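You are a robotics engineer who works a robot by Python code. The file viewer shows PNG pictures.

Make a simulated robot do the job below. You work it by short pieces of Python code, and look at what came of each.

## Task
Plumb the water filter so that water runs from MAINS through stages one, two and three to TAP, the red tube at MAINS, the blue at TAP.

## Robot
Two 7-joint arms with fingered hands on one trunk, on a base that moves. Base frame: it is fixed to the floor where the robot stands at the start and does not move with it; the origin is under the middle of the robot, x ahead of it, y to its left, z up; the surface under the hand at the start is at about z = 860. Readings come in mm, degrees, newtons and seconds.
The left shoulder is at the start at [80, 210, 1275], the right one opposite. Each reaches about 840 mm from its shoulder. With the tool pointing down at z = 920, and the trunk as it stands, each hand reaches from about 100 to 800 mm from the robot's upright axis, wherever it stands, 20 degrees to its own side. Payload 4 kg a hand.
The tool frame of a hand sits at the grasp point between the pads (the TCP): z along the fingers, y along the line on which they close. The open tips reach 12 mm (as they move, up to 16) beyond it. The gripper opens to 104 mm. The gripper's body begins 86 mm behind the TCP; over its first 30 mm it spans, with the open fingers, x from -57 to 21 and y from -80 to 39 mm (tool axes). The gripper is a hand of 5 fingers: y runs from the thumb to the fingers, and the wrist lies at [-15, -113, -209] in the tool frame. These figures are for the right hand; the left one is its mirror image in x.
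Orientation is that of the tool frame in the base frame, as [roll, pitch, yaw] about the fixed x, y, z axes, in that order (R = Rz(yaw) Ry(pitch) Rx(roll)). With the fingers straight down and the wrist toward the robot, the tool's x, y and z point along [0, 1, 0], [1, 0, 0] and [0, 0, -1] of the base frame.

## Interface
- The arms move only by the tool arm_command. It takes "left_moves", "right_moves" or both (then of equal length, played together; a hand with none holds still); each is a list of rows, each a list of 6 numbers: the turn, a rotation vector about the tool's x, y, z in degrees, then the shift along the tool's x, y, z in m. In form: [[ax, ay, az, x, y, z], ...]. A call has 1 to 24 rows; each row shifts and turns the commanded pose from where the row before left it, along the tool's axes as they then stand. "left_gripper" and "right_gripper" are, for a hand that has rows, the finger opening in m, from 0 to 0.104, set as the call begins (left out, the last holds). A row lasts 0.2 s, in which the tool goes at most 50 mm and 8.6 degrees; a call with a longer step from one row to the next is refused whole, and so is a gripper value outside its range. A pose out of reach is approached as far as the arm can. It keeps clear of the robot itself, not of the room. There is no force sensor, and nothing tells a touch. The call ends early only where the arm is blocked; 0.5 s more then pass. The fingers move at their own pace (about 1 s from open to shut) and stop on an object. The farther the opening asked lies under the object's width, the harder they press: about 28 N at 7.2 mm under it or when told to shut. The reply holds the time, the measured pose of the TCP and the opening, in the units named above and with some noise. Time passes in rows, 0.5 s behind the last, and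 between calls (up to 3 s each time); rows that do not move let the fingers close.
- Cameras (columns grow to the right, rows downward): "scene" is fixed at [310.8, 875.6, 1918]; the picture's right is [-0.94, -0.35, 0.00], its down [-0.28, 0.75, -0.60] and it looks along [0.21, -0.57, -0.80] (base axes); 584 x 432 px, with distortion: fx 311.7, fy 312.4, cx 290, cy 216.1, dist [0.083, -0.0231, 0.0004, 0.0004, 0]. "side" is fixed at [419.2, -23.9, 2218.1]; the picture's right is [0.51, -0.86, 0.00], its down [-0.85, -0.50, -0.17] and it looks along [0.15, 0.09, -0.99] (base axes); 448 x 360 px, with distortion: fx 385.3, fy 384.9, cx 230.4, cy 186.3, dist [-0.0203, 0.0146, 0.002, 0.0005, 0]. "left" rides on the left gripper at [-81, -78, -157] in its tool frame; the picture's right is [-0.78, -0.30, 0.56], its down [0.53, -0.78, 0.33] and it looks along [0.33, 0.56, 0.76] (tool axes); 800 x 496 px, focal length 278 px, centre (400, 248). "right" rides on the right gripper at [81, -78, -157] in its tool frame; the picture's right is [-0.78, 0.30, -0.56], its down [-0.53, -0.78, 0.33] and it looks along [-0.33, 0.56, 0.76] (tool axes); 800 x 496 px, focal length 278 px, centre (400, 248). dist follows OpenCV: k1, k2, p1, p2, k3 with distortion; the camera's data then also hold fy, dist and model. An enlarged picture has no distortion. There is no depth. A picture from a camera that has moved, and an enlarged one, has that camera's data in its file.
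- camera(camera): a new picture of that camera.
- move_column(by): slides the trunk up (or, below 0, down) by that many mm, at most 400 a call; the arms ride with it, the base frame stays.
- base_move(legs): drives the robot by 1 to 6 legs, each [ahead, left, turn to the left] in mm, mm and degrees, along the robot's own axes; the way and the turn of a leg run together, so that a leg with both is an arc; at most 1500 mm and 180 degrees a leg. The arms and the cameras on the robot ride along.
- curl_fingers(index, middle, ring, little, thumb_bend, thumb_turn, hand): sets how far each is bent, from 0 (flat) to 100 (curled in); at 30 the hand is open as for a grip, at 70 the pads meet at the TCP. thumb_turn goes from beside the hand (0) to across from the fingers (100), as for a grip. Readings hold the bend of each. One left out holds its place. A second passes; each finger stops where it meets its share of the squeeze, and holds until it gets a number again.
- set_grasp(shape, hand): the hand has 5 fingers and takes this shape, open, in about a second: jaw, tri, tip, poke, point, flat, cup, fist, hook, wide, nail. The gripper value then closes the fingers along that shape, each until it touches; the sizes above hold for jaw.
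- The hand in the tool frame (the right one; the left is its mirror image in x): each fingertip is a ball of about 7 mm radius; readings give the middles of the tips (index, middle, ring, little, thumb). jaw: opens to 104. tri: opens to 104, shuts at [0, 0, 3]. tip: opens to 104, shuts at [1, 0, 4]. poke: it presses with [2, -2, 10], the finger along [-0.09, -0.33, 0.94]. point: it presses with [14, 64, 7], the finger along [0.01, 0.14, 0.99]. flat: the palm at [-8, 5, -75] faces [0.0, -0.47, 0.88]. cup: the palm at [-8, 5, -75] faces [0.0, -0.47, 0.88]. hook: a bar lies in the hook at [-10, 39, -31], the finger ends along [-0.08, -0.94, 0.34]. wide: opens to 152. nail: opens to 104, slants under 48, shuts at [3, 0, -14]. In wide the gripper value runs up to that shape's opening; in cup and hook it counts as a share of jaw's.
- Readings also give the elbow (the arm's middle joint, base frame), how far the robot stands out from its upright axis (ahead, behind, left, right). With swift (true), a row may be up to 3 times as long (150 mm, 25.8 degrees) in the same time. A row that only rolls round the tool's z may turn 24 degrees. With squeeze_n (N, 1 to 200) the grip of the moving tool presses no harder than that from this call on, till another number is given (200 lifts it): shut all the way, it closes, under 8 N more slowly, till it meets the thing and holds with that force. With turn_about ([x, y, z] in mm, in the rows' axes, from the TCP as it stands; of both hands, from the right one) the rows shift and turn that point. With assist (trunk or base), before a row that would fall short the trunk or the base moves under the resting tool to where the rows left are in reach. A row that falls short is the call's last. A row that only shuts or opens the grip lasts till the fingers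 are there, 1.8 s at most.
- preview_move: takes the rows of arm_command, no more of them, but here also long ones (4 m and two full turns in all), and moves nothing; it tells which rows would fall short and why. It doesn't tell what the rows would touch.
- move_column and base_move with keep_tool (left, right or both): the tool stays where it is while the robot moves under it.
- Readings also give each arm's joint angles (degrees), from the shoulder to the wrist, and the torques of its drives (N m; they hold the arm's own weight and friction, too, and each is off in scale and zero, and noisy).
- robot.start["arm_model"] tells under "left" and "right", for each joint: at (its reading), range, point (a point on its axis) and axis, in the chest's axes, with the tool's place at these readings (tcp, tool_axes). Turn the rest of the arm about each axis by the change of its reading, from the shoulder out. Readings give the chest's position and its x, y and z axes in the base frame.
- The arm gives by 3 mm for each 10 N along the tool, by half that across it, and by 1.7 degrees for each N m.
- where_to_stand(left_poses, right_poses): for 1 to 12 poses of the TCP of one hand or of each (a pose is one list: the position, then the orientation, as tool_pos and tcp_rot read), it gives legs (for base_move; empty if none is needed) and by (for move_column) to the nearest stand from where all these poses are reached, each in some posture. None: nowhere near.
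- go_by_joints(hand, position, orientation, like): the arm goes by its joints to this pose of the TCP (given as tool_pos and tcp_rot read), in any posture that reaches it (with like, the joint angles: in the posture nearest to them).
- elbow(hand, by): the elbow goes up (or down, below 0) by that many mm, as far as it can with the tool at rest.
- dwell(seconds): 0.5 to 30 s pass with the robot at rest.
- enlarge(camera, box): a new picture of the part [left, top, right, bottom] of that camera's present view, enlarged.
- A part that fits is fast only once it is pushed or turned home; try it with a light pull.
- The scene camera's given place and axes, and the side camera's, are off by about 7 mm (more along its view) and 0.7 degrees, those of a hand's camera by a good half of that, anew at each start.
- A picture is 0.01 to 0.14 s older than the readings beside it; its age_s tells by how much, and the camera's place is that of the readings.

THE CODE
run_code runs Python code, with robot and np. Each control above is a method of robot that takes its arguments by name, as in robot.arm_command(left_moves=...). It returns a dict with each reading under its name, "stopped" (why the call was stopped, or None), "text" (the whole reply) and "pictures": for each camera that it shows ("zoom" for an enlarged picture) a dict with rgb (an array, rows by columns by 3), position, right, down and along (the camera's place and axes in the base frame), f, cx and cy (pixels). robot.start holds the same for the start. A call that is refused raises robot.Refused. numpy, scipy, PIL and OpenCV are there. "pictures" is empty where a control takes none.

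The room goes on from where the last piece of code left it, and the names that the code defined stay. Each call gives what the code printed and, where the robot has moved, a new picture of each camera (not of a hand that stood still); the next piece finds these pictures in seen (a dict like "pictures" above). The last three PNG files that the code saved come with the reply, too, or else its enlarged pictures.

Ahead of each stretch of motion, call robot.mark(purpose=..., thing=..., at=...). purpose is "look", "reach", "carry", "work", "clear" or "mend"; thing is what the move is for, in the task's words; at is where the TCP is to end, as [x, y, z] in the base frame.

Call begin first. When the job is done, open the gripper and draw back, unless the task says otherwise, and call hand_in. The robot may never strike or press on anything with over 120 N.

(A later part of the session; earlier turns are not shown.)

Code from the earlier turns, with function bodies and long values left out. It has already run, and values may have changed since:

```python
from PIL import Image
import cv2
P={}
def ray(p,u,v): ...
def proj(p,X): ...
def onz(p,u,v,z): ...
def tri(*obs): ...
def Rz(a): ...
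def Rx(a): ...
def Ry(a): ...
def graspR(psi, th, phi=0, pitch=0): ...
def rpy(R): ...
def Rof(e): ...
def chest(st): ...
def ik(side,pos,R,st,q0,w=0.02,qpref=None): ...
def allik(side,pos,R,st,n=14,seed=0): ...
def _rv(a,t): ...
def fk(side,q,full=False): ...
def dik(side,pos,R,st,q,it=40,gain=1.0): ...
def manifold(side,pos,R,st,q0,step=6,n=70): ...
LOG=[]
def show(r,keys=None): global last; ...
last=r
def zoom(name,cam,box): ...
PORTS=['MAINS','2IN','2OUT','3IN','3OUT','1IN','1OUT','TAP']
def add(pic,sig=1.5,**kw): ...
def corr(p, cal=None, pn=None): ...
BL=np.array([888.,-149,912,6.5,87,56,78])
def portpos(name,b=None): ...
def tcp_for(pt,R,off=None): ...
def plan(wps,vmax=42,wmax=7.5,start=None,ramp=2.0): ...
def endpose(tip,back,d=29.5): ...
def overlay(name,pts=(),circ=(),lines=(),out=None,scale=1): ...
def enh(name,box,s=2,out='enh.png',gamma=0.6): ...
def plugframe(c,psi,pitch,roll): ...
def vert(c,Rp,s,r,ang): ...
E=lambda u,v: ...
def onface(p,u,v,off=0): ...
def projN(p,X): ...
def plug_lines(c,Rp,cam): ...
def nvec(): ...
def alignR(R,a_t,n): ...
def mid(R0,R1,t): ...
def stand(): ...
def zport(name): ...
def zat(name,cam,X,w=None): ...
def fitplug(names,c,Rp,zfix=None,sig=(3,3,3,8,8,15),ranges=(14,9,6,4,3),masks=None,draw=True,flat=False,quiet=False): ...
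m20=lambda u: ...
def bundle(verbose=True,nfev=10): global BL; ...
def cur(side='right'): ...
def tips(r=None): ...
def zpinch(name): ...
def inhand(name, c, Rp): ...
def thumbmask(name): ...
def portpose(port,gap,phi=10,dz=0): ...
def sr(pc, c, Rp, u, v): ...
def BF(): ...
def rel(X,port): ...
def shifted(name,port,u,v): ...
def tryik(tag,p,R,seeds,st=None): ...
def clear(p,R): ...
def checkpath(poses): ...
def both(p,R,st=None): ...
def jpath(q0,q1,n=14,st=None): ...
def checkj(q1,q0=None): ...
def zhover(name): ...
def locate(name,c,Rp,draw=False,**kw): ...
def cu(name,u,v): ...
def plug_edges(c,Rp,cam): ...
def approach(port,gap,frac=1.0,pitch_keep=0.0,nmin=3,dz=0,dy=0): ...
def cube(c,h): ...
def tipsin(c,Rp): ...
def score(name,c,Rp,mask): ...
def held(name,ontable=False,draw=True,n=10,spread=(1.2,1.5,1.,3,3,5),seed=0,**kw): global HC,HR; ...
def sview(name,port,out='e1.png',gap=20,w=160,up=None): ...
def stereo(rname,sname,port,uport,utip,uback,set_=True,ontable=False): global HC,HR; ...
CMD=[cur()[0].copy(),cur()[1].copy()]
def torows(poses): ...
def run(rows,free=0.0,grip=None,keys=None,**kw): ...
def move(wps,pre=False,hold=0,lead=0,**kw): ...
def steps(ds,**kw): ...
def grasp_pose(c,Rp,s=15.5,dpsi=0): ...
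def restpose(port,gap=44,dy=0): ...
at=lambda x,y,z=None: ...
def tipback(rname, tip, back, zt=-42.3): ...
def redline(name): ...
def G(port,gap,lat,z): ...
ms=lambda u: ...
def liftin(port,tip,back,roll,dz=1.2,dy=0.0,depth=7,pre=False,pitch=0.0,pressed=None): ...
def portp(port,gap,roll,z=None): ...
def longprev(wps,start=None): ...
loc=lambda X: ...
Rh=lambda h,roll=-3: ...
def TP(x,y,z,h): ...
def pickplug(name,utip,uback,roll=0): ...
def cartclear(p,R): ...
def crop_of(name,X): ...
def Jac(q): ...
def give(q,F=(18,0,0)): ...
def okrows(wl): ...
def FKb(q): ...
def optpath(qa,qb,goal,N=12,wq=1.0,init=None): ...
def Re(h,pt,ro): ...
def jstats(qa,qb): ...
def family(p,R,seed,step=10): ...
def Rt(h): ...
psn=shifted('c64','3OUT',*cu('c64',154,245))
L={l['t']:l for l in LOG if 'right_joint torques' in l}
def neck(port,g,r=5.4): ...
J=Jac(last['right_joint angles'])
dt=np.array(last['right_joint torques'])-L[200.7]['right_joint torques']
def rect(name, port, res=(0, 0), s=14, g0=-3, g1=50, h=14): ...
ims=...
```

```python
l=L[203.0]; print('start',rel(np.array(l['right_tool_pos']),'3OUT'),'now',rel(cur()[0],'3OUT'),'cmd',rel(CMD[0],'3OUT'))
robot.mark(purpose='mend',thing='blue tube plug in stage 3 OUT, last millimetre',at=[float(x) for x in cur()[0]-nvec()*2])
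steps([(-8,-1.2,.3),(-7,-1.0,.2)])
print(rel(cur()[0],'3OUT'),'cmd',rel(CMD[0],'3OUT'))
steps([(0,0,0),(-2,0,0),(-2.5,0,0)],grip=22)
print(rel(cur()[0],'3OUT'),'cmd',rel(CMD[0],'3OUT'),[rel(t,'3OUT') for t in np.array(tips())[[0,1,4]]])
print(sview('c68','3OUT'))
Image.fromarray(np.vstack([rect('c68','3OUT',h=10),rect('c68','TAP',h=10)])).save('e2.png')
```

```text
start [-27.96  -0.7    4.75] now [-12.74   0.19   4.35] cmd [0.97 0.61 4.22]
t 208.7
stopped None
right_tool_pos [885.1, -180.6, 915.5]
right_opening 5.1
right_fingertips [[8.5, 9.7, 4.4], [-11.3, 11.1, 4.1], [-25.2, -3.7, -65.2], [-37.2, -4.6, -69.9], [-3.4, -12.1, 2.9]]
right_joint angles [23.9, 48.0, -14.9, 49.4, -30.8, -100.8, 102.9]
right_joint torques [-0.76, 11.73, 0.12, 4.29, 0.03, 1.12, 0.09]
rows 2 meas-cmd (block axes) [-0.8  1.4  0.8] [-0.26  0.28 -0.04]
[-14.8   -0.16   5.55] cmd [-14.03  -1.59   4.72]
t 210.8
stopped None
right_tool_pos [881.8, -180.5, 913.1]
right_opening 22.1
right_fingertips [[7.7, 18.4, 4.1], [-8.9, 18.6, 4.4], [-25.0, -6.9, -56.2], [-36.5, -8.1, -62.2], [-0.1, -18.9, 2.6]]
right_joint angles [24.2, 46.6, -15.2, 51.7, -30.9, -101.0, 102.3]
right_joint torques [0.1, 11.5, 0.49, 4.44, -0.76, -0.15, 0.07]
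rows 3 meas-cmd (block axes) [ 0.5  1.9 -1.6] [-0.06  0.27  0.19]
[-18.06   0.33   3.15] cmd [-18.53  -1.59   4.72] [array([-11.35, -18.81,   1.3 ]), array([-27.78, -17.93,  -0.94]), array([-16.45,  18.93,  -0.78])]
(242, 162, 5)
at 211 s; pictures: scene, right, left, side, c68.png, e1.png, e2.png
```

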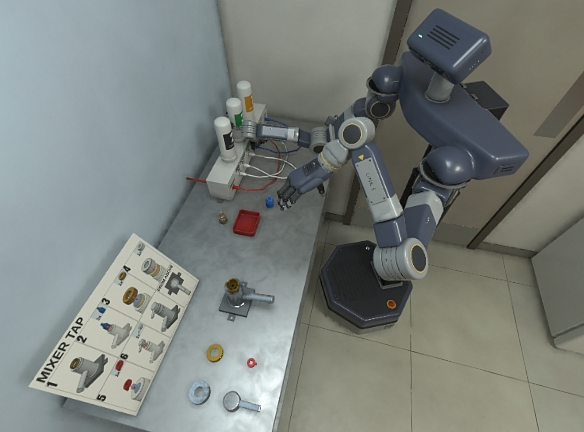

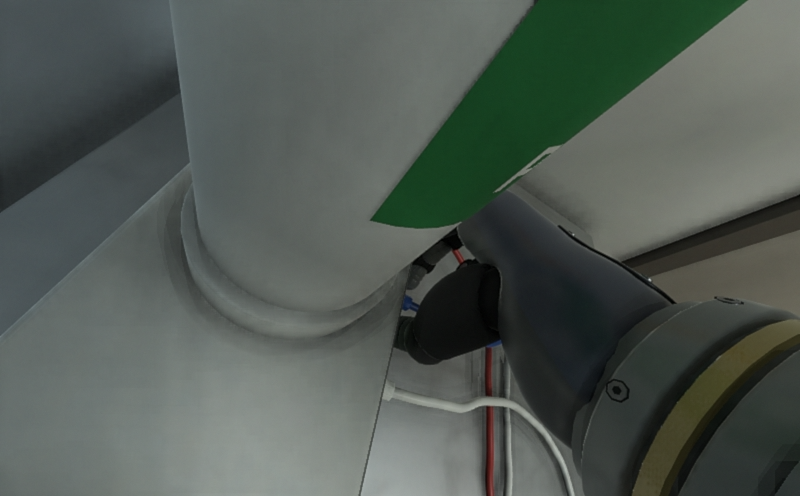

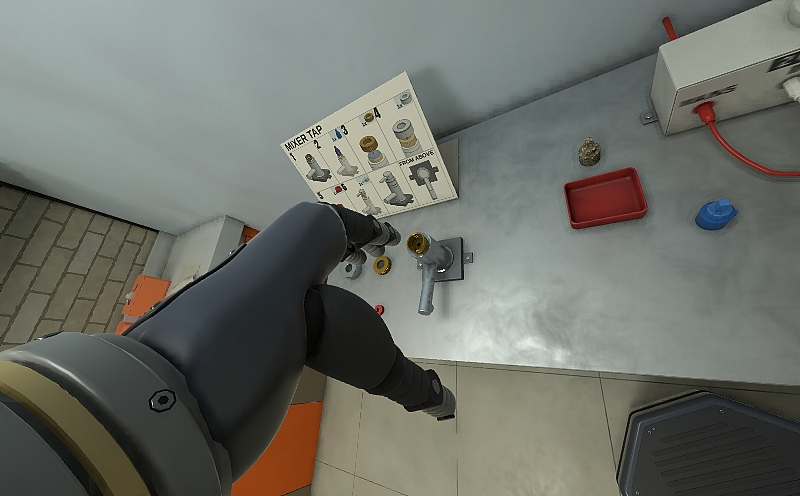

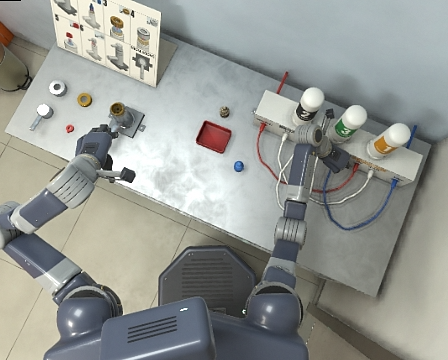

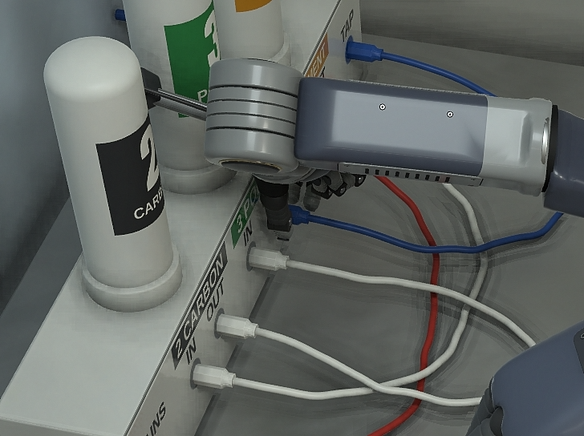

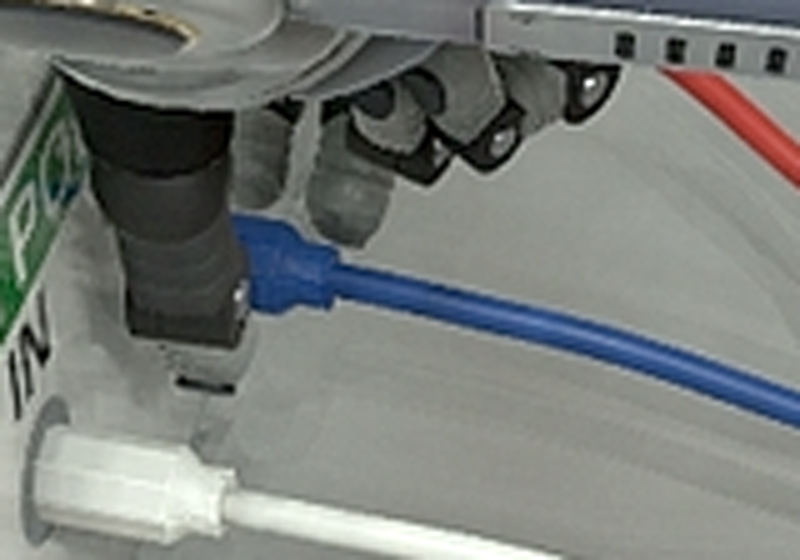

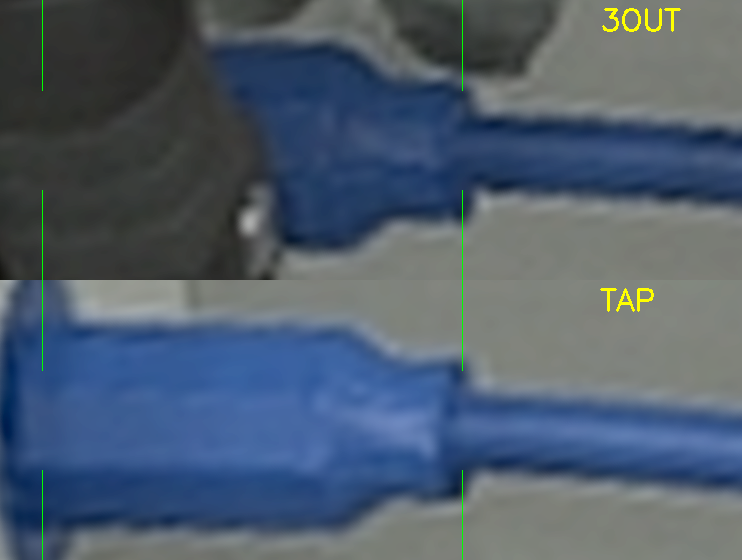

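```python
robot.mark(purpose='work',thing='blue tube plug into stage 3 OUT, press home',at=[float(x) for x in cur()[0]+nvec()*3])
steps([(0,-.3,.5)]+[(0,0,0)]*7+[(5,.3,-.2),(6,.4,-.3),(4.5,.3,-.2),(0,0,0)],grip=0,squeeze_n=28)
print(rel(cur()[0],'3OUT'),'cmd',rel(CMD[0],'3OUT'),[rel(t,'3OUT') for t in np.array(tips())[[0,1,4]]])
J=Jac(last['right_joint angles']); dt=np.array(last['right_joint torques'])-L[200.7]['right_joint torques']
print('wrench',np.linalg.lstsq(J.T,dt,rcond=None)[0].round(2))
print(sview('c69','3OUT'))
Image.fromarray(np.vstack([rect('c69','3OUT',h=10),rect('c67','3OUT',h=10),rect('c60','TAP',h=10)])).save('e2.png')
```

```text
t 214.0
stopped None
right_tool_pos [882.7, -182.9, 913.4]
right_opening 6.5
right_fingertips [[9.8, 9.4, 3.6], [-5.4, 11.6, 2.7], [-26.4, -4.7, -65.0], [-37.0, -5.5, -69.9], [-1.0, -13.0, 2.7]]
right_joint angles [23.5, 49.4, -14.6, 46.1, -30.5, -100.4, 103.4]
right_joint torques [-2.25, 19.28, -0.35, 6.78, -0.74, 4.96, 0.75]
rows 12 meas-cmd (block axes) [-14.4  -1.3  -1.1] [-0.18  1.28 -0.83]
[-17.46  -2.16   3.45] cmd [-3.03 -0.89  4.52] [array([ -8.26, -12.62,   1.57]), array([-23.62, -13.45,   1.09]), array([-17.01,  10.61,  -0.3 ])]
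wrench [29.16  2.34  1.69 -0.24  1.87 -1.18]
(242, 162, 5)
at 214 s; pictures: scene, right, left, side, c69.png, e1.png, e2.png
```

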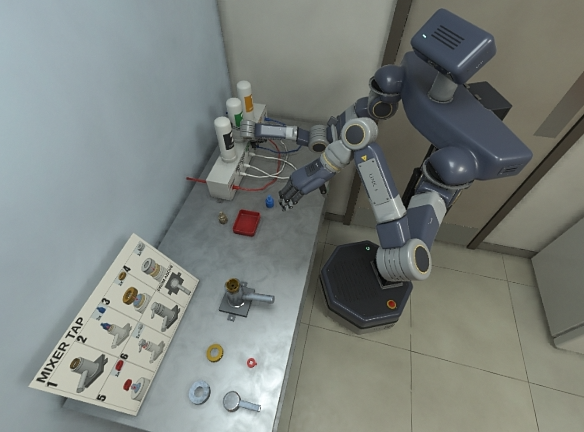

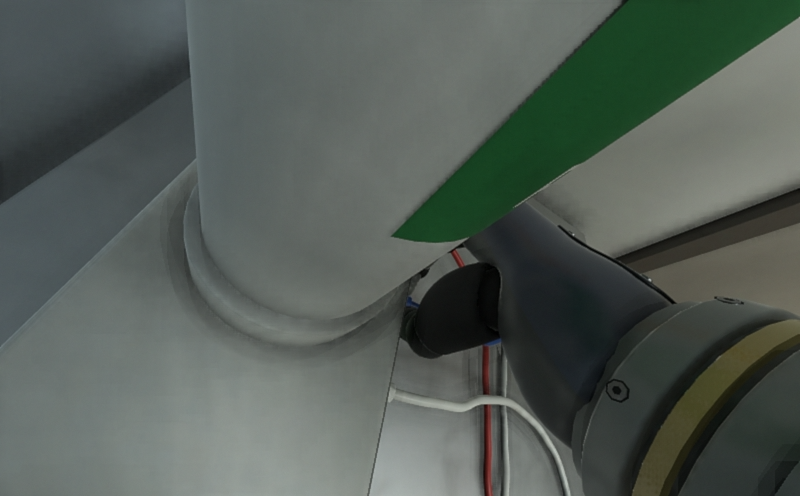

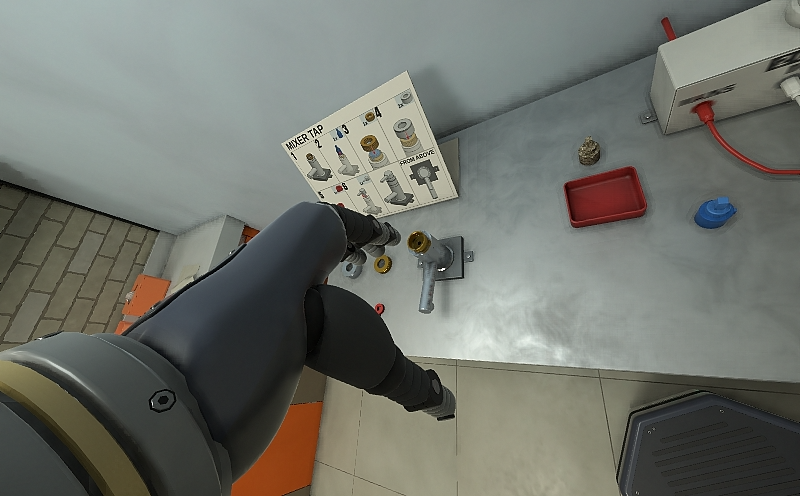

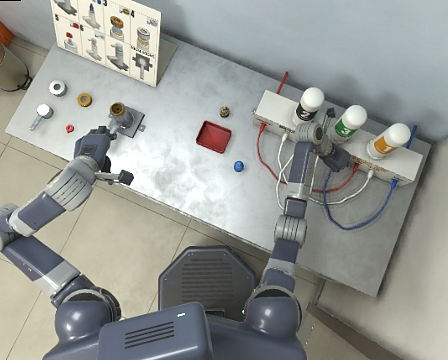

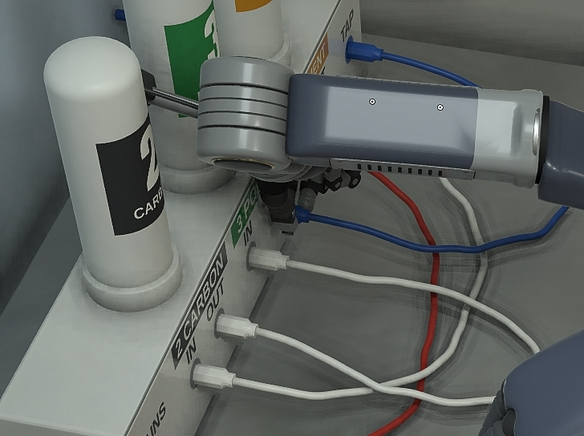

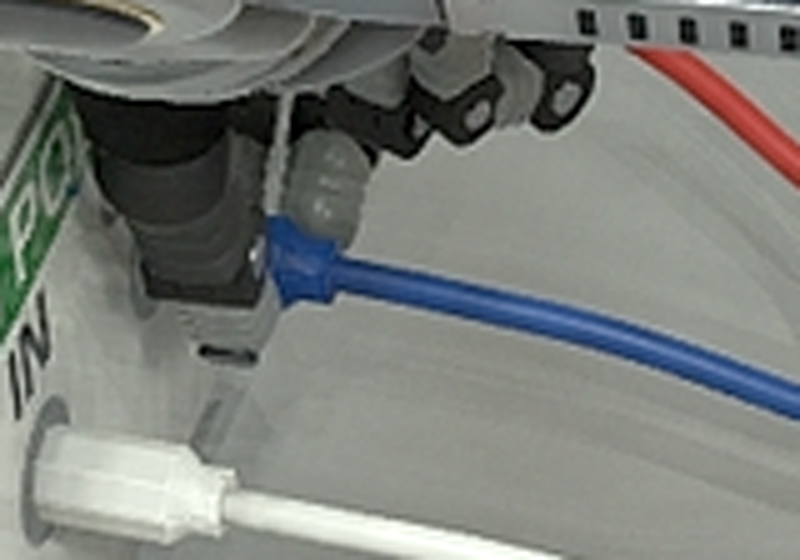

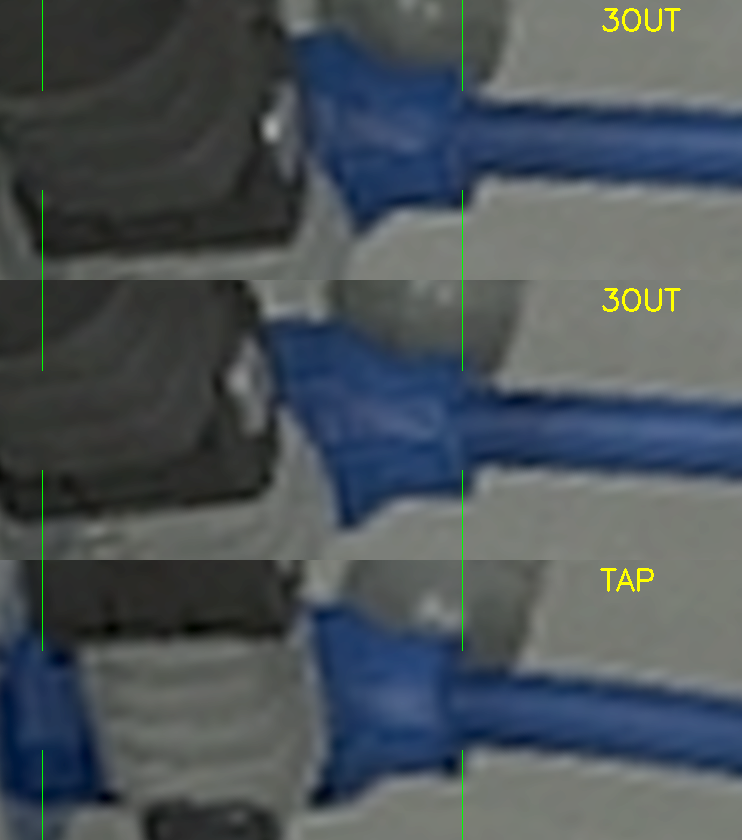

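```python
steps([(0,1.3,0),(0.5,1.3,0),(0.5,0.6,0),(0,0,0)])
print(rel(cur()[0],'3OUT'),'cmd',rel(CMD[0],'3OUT'),[rel(t,'3OUT') for t in np.array(tips())[[0,1,4]]])
J=Jac(last['right_joint angles']); dt=np.array(last['right_joint torques'])-L[200.7]['right_joint torques']
print('wrench',np.linalg.lstsq(J.T,dt,rcond=None)[0].round(2))
print(sview('c70','3OUT'))
Image.fromarray(np.vstack([rect('c70','3OUT',h=10),rect('c69','3OUT',h=10),rect('c60','TAP',h=10)])).save('e2.png')
```

```text
t 215.2
stopped None
right_tool_pos [881.7, -181.5, 913.0]
right_opening 6.6
right_fingertips [[9.8, 9.4, 3.6], [-5.4, 11.6, 2.7], [-26.4, -4.7, -65.0], [-37.0, -5.5, -69.9], [-1.0, -13.0, 2.7]]
right_joint angles [23.2, 49.8, -14.5, 45.3, -30.6, -100.6, 103.8]
right_joint torques [-4.05, 19.97, -0.88, 7.41, -0.01, 5.62, 0.73]
rows 4 meas-cmd (block axes) [-16.3  -3.   -1.5] [-0.36  1.49 -1.16]
[-18.28  -0.65   3.05] cmd [-2.03  2.31  4.52] [array([ -9.15, -11.16,   1.17]), array([-24.51, -11.92,   0.75]), array([-17.78,  12.1 ,  -0.74])]
wrench [31.21  5.46  1.48 -0.21  1.85 -1.06]
(242, 162, 5)
at 215 s; pictures: scene, side, c70.png, e1.png, e2.png
```

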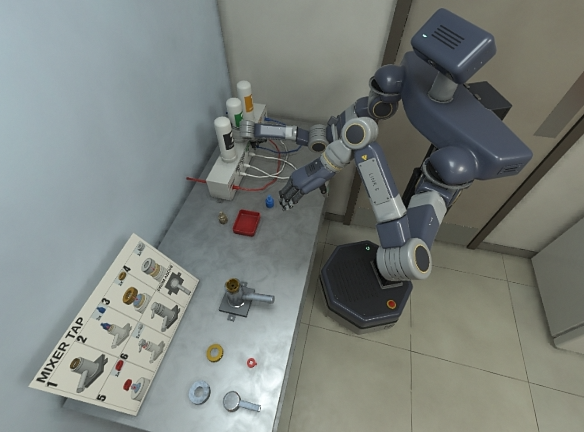

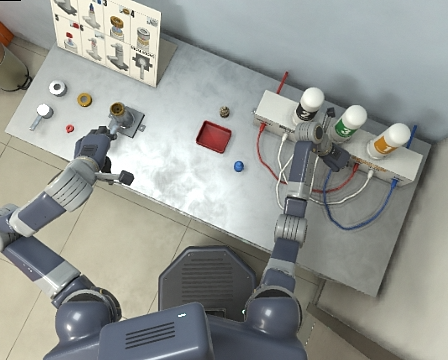

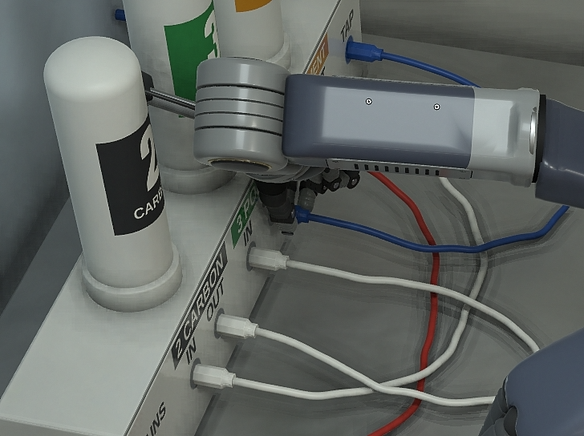

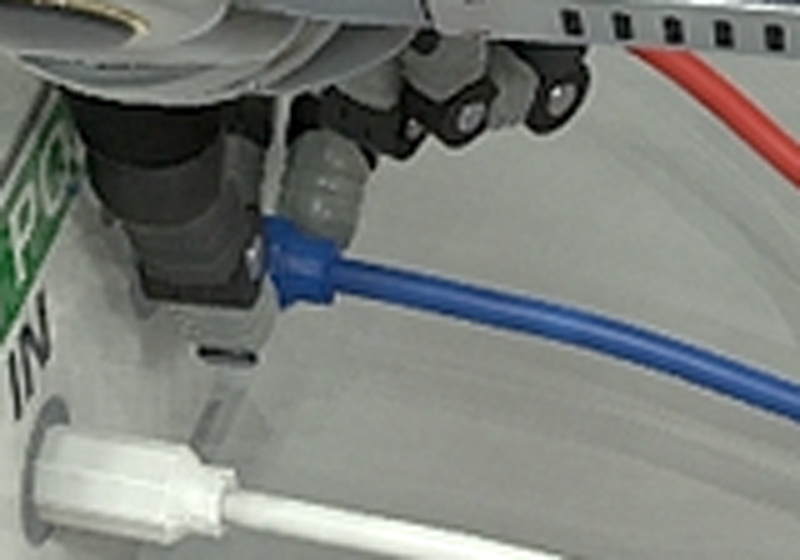

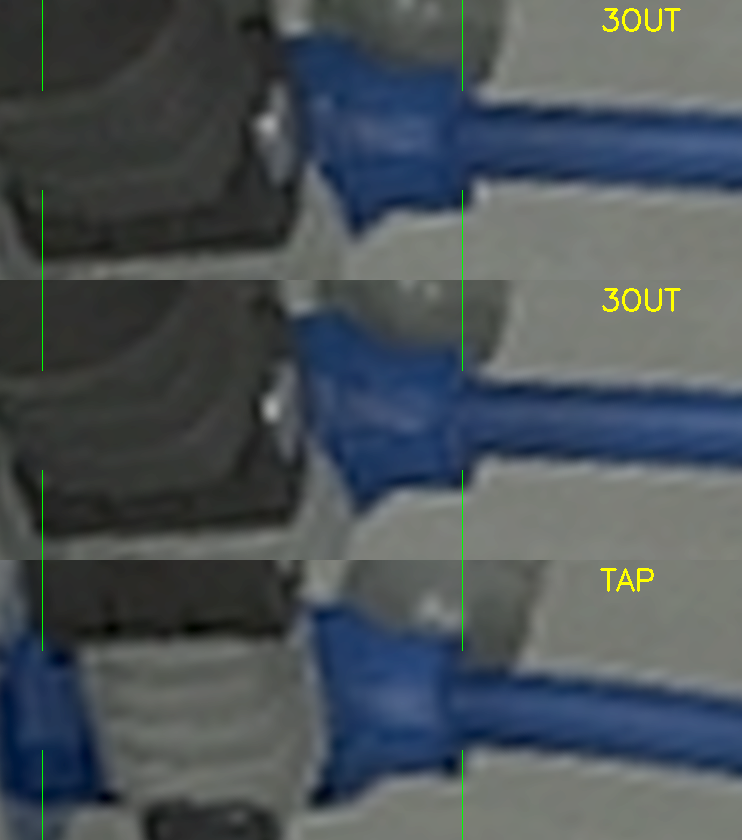

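```python
robot.mark(purpose='work',thing='blue tube plug in stage 3 OUT (light pull check)',at=[float(x) for x in cur()[0]-nvec()*1])
steps([(-9,-2.4,.2),(-8,-1.6,.2),(-6.5,-.4,0),(0,0,0)])
print(rel(cur()[0],'3OUT'),'cmd',rel(CMD[0],'3OUT'),[rel(t,'3OUT') for t in np.array(tips())[[0,1,4]]])
J=Jac(last['right_joint angles']); dt=np.array(last['right_joint torques'])-L[200.7]['right_joint torques']
print('wrench',np.linalg.lstsq(J.T,dt,rcond=None)[0].round(2))
L={l['t']:l for l in LOG if 'right_joint torques' in l}
print('vs open hand',np.linalg.lstsq(J.T,np.array(last['right_joint torques'])-L[210.8]['right_joint torques'],rcond=None)[0].round(2))
print(sview('c71','3OUT'))
Image.fromarray(np.vstack([rect('c71','3OUT',h=10),rect('c70','3OUT',h=10),rect('c71','TAP',h=10)])).save('e2.png')
```

```text
t 216.0
stopped None
right_tool_pos [879.8, -181.3, 913.7]
right_opening 5.9
right_fingertips [[10.6, 11.2, 3.5], [-4.5, 9.3, 3.5], [-26.4, -4.7, -65.0], [-37.0, -5.5, -69.9], [1.6, -13.1, 3.1]]
right_joint angles [24.4, 45.5, -15.0, 53.8, -31.4, -101.6, 101.8]
right_joint torques [0.41, 9.69, 0.52, 3.97, -0.36, -0.93, -0.14]
rows 4 meas-cmd (block axes) [ 5.4  1.9 -1.2] [-0.08  0.07  0.29]
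[-20.15  -0.23   3.75] cmd [-25.53  -2.09   4.92] [array([-10.06, -12.33,   2.37]), array([-24.88,  -9.47,   0.39]), array([-17.24,  12.45,  -0.06])]
wrench [-6.66 -1.24  4.34  0.21 -0.13  0.45]
vs open hand [-5.58 -0.63 -0.34  0.23 -0.36  0.44]
(242, 162, 5)
at 216 s; pictures: scene, right, left, side, c71.png, e1.png, e2.png
```

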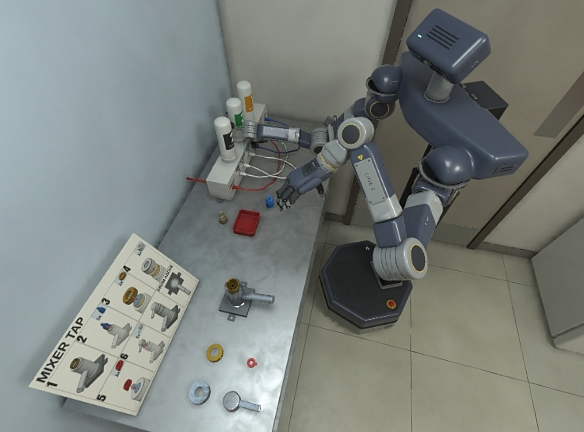

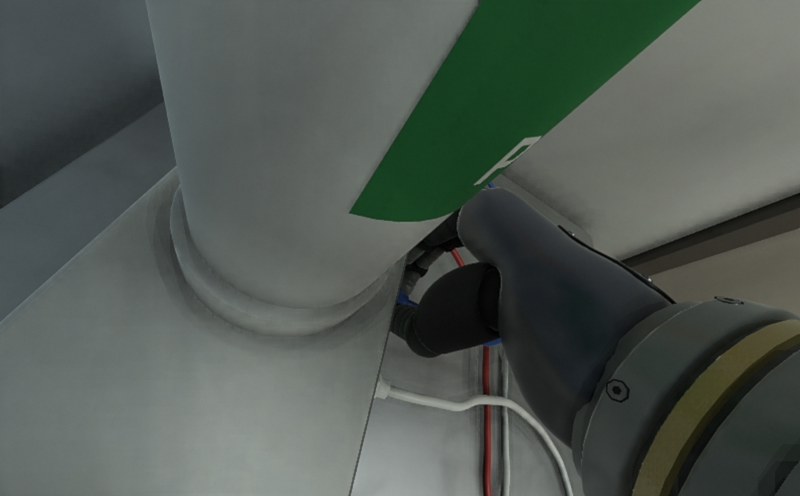

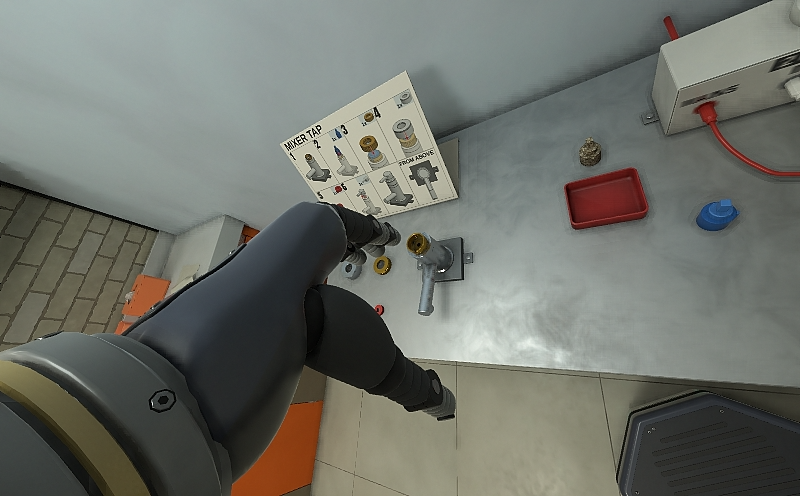

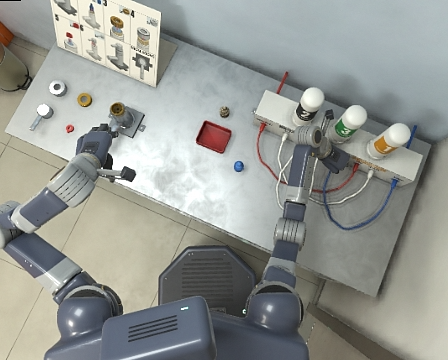

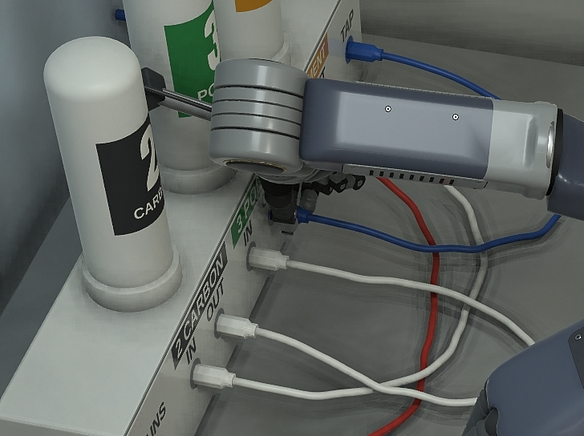

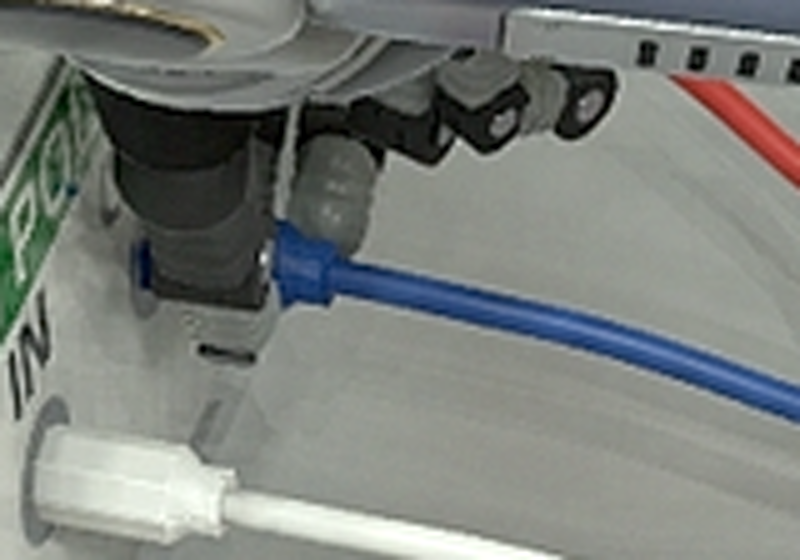

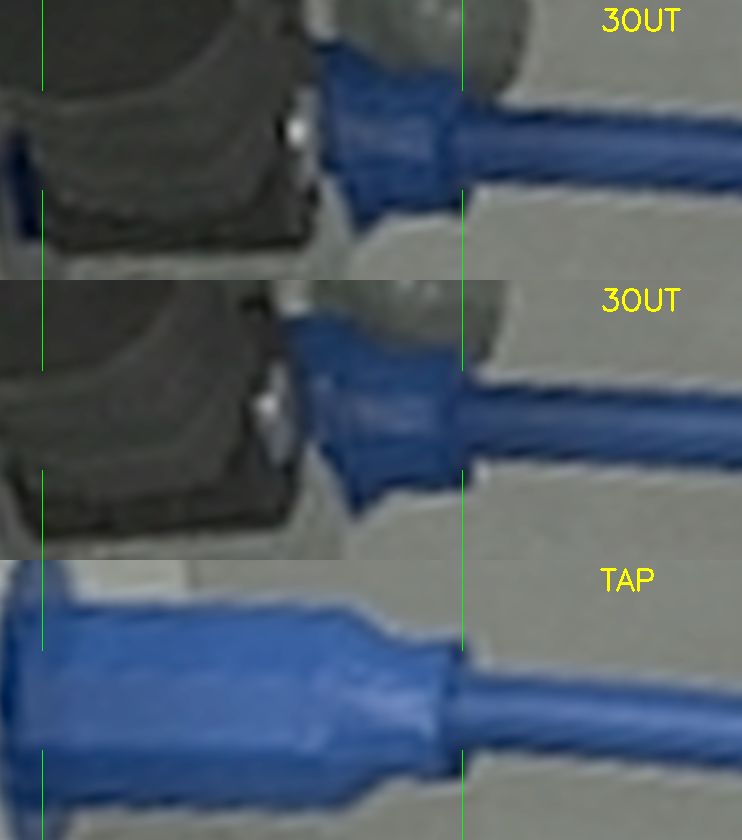

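```python
n=nvec(); p0,R0=cur()
w1=[(p0-n*8+[0,0,18],R0),(p0-n*65+[0,0,55],R0)]
R2_=Re(15,-12,-10)
w2=[(np.array([680.,-200,1010]),R2_)]
longprev(w1+w2); move(w1,pre=True,lead=2)
_,poses=plan(w1+w2,start=(CMD[0],CMD[1])); checkpath(poses)
q=last['right_joint angles']
for p,R in poses: q,err,el,mg=dik('right',p,R,stand(),q,it=6,gain=.1); print(p.round(0),q.round(0),round(err,1),el.round(0))
```

```text
every row is in reach
7 rows; every row is in reach
clearance [np.float64(12.7), np.float64(13.5), np.float64(22.0), np.float64(37.7), np.float64(71.7), np.float64(115.7), np.float64(164.8), np.float64(203.0), np.float64(215.9)] (np.float64(12.7), ('block', 8))
[ 875. -184.  915.] [  24.   45.  -15.   54.  -32. -102.  102.] 0.0 [ 553. -160. 1049.]
[ 874. -183.  924.] [  24.   46.  -14.   56.  -32. -103.  100.] 0.0 [ 554. -159. 1050.]
[ 858. -184.  947.] [  25.   44.  -14.   63.  -33. -108.   97.] 0.0 [ 548. -161. 1045.]
[ 825. -188.  965.] [  26.   39.  -15.   74.  -35. -114.   93.] 0.0 [ 529. -166. 1030.]
[ 790. -191.  980.] [  26.   33.  -16.   88.  -39. -115.   89.] 6.0 [ 500. -171. 1011.]
[ 754. -195.  993.] [  26.   25.  -17.  101.  -43. -115.   85.] 6.5 [ 464. -175.  994.]
[ 718. -198. 1003.] [  26.   17.  -18.  112.  -48. -115.   82.] 0.0 [ 424. -180.  982.]
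[ 689. -199. 1009.] [  25.   10.  -20.  120.  -51. -113.   81.] 0.0 [ 389. -184.  976.]
[ 680. -200. 1010.] [  25.    8.  -20.  122.  -52. -112.   81.] 0.0 [ 376. -185.  975.]
at 216 s; pictures: scene, side
```

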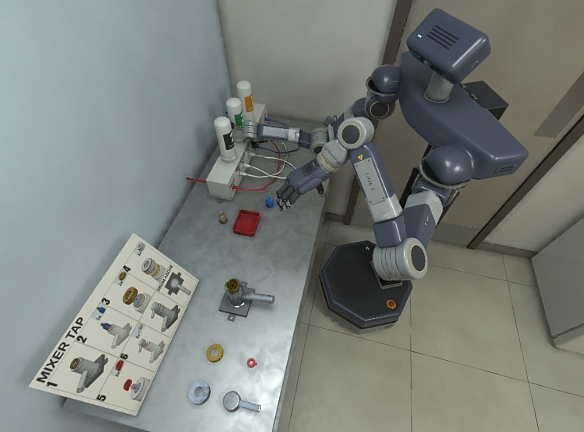

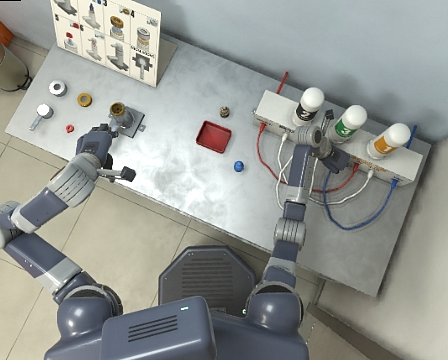

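```python
w1=[(p0-n*8+[0,0,18],R0),(p0-n*65+[0,0,55],Ry(-5)@R0)]
w2=[(np.array([680.,-200,1020]),Re(12,-24,-8))]
longprev(w1+w2)
robot.mark(purpose='clear',thing='water filter, all tubes plugged in',at=[680.,-200.,1020.])
move(w1,lead=2,grip=30,free=0.5)
move(w2,grip=104,free=0.5)
zat('c72','scene',portpos('3IN')-nvec()*60)
zat('c73','scene',portpos('1IN')-nvec()*40)
ims=[rect('c72' if k not in('TAP','1OUT') else 'c73',k,h=10,s=8,g0=-6,g1=45) for k in PORTS]
Image.fromarray(np.vstack([np.hstack(ims[i:i+2]) for i in (0,2,4,6)])).save('e2.png'); print(PORTS)
```

```text
every row is in reach
t 218.8
stopped None
right_tool_pos [814.8, -188.0, 969.1]
right_opening 31.8
right_fingertips [[9.2, 21.7, 3.4], [-9.1, 22.1, 4.7], [-25.1, -6.9, -55.3], [-35.8, -7.7, -62.0], [0.9, -23.2, 3.1]]
right_joint angles [28.0, 35.5, -18.8, 81.2, -34.9, -113.4, 95.4]
right_joint torques [0.11, 10.1, 0.98, 3.63, -0.65, -0.04, 0.06]
rows 7 meas-cmd (block axes) [-0.3  1.1  0.4] [0.01 0.49 0.35]
t 220.5
stopped None
right_tool_pos [680.5, -197.9, 1019.9]
right_opening 97.7
right_fingertips [[9.5, 55.7, 4.0], [-8.5, 58.5, 4.7], [-25.1, -6.9, -55.3], [-35.8, -7.7, -62.0], [-0.6, -59.0, 2.5]]
right_joint angles [30.5, 1.5, -26.0, 127.1, -52.6, -104.2, 92.1]
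right_joint torques [0.28, 4.02, 0.63, 3.41, -0.63, 0.29, 0.05]
rows 6 meas-cmd (block axes) [ 0.7  2.  -0.1] [0.07 0.34 0.23]
['MAINS', '2IN', '2OUT', '3IN', '3OUT', '1IN', '1OUT', 'TAP']
at 222 s; pictures: scene, right, side, c72.png, c73.png, e2.png
```

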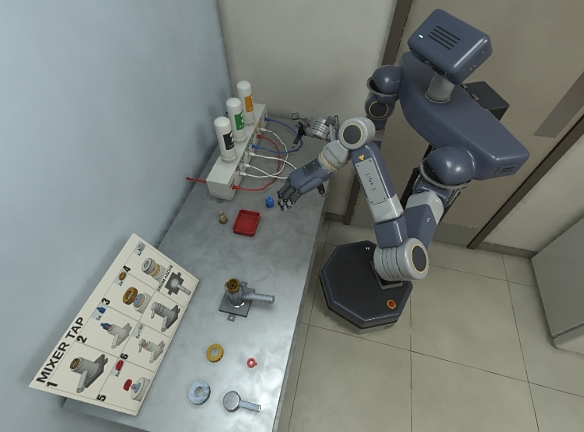

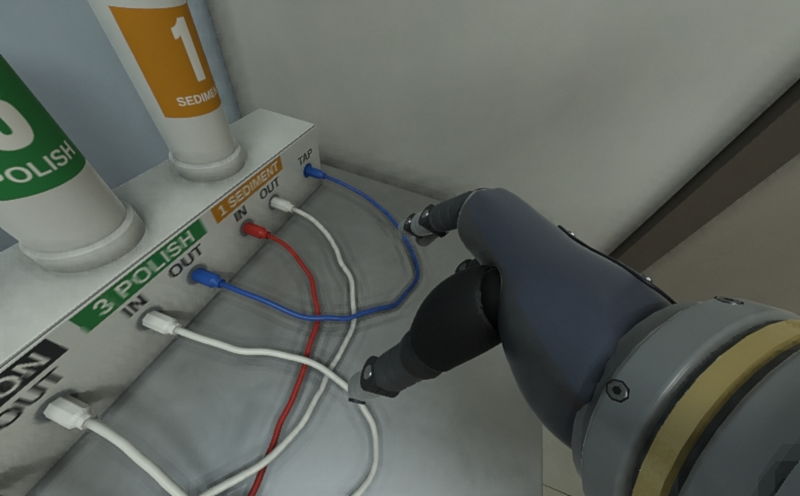

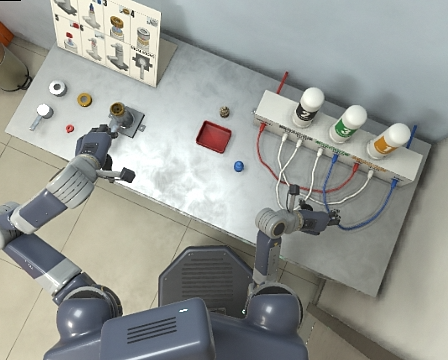

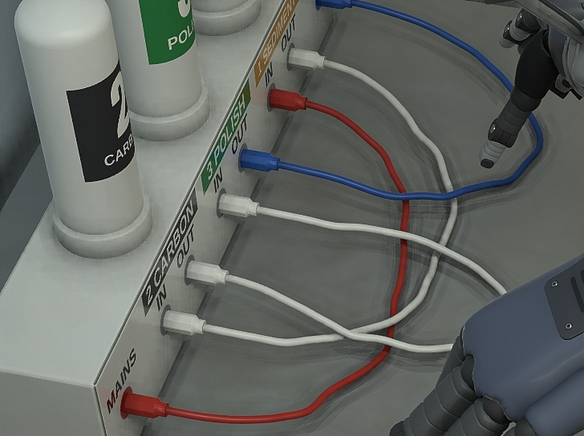

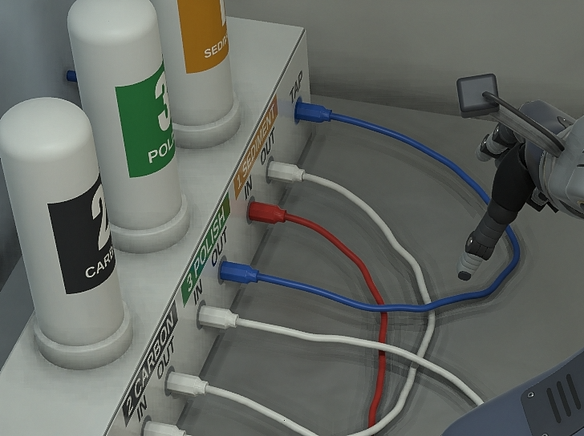

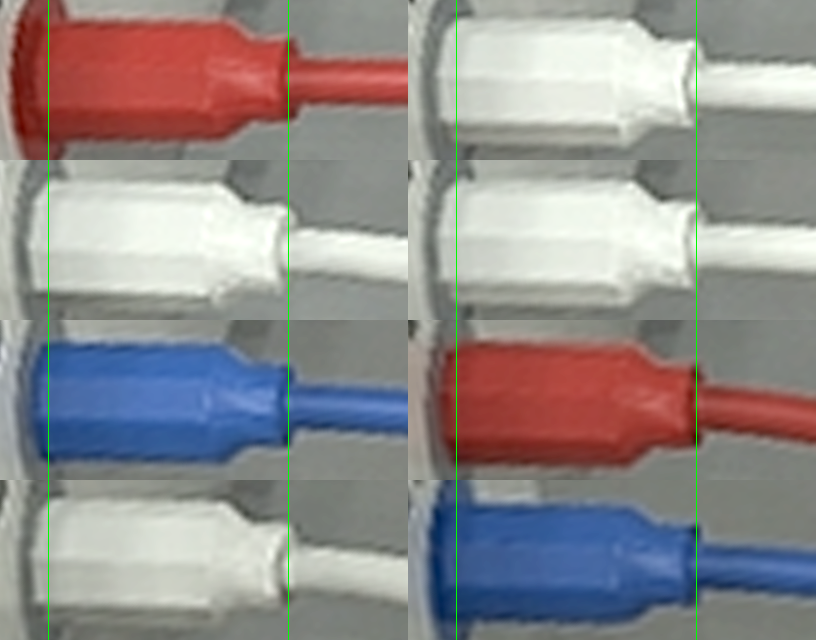

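```python
zoom('r92','right',[120,240,254,345])
zoom('s25','side',[245,95,425,240])
a=robot.start['pictures']['side']['rgb']; b=robot.camera(camera='side')['pictures']['side']['rgb']
a2=robot.start['pictures']['scene']['rgb']; b2=robot.camera(camera='scene')['pictures']['scene']['rgb']
top=np.hstack([cv2.resize(x[0:260,0:448],None,fx=1.6,fy=1.6,interpolation=cv2.INTER_CUBIC) for x in (a,b)])
bot=np.hstack([cv2.resize(x[60:432,20:468],None,fx=1.6,fy=1.6,interpolation=cv2.INTER_CUBIC) for x in (a2,b2)])
Image.fromarray(np.vstack([top,bot])).save('cmp.png')
```

```text
at 227 s; pictures: r92.png, s25.png, cmp.png
```

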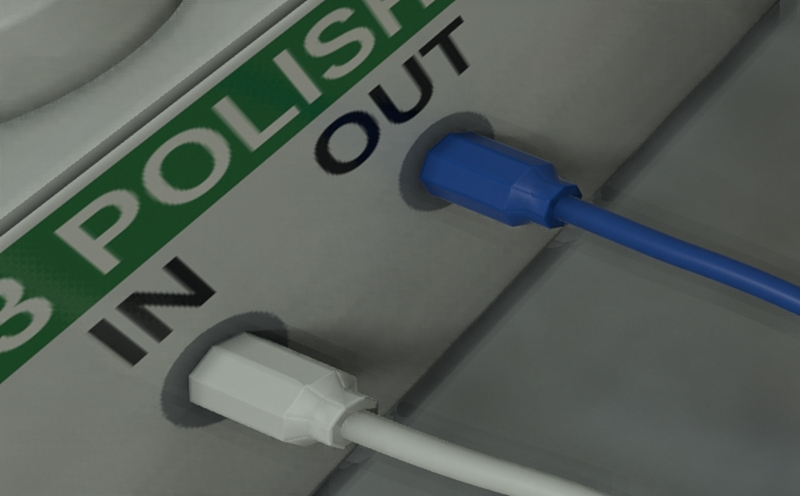

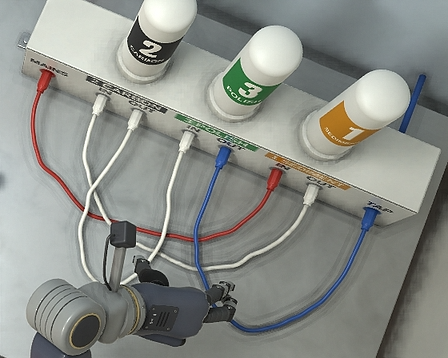

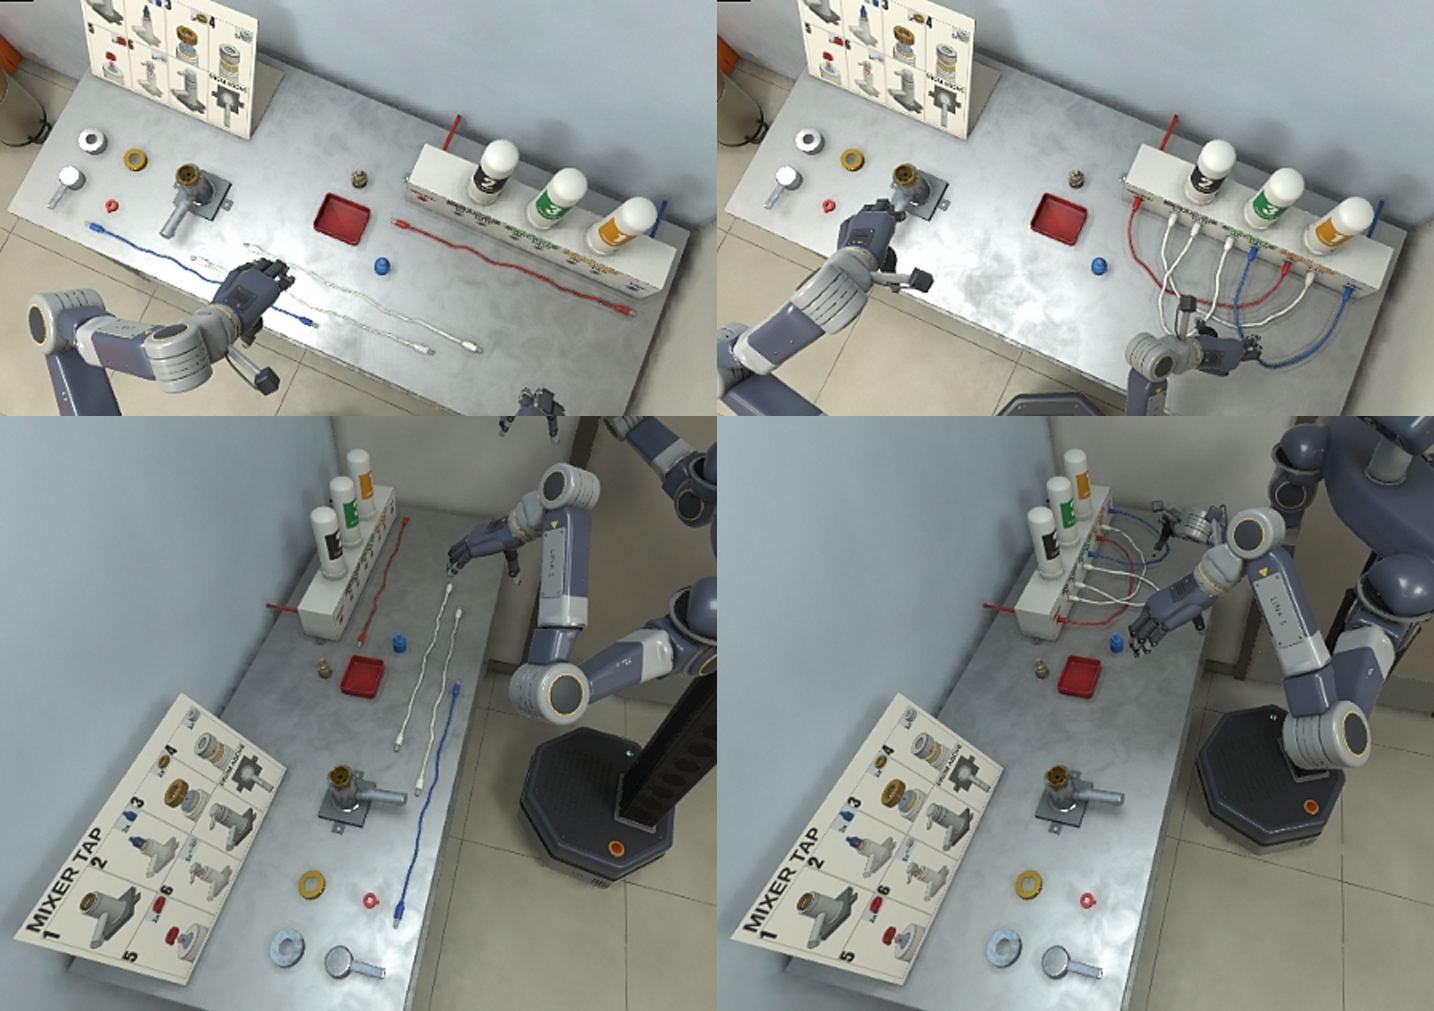

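Request:
hand_in()

```text
Handed in.
```

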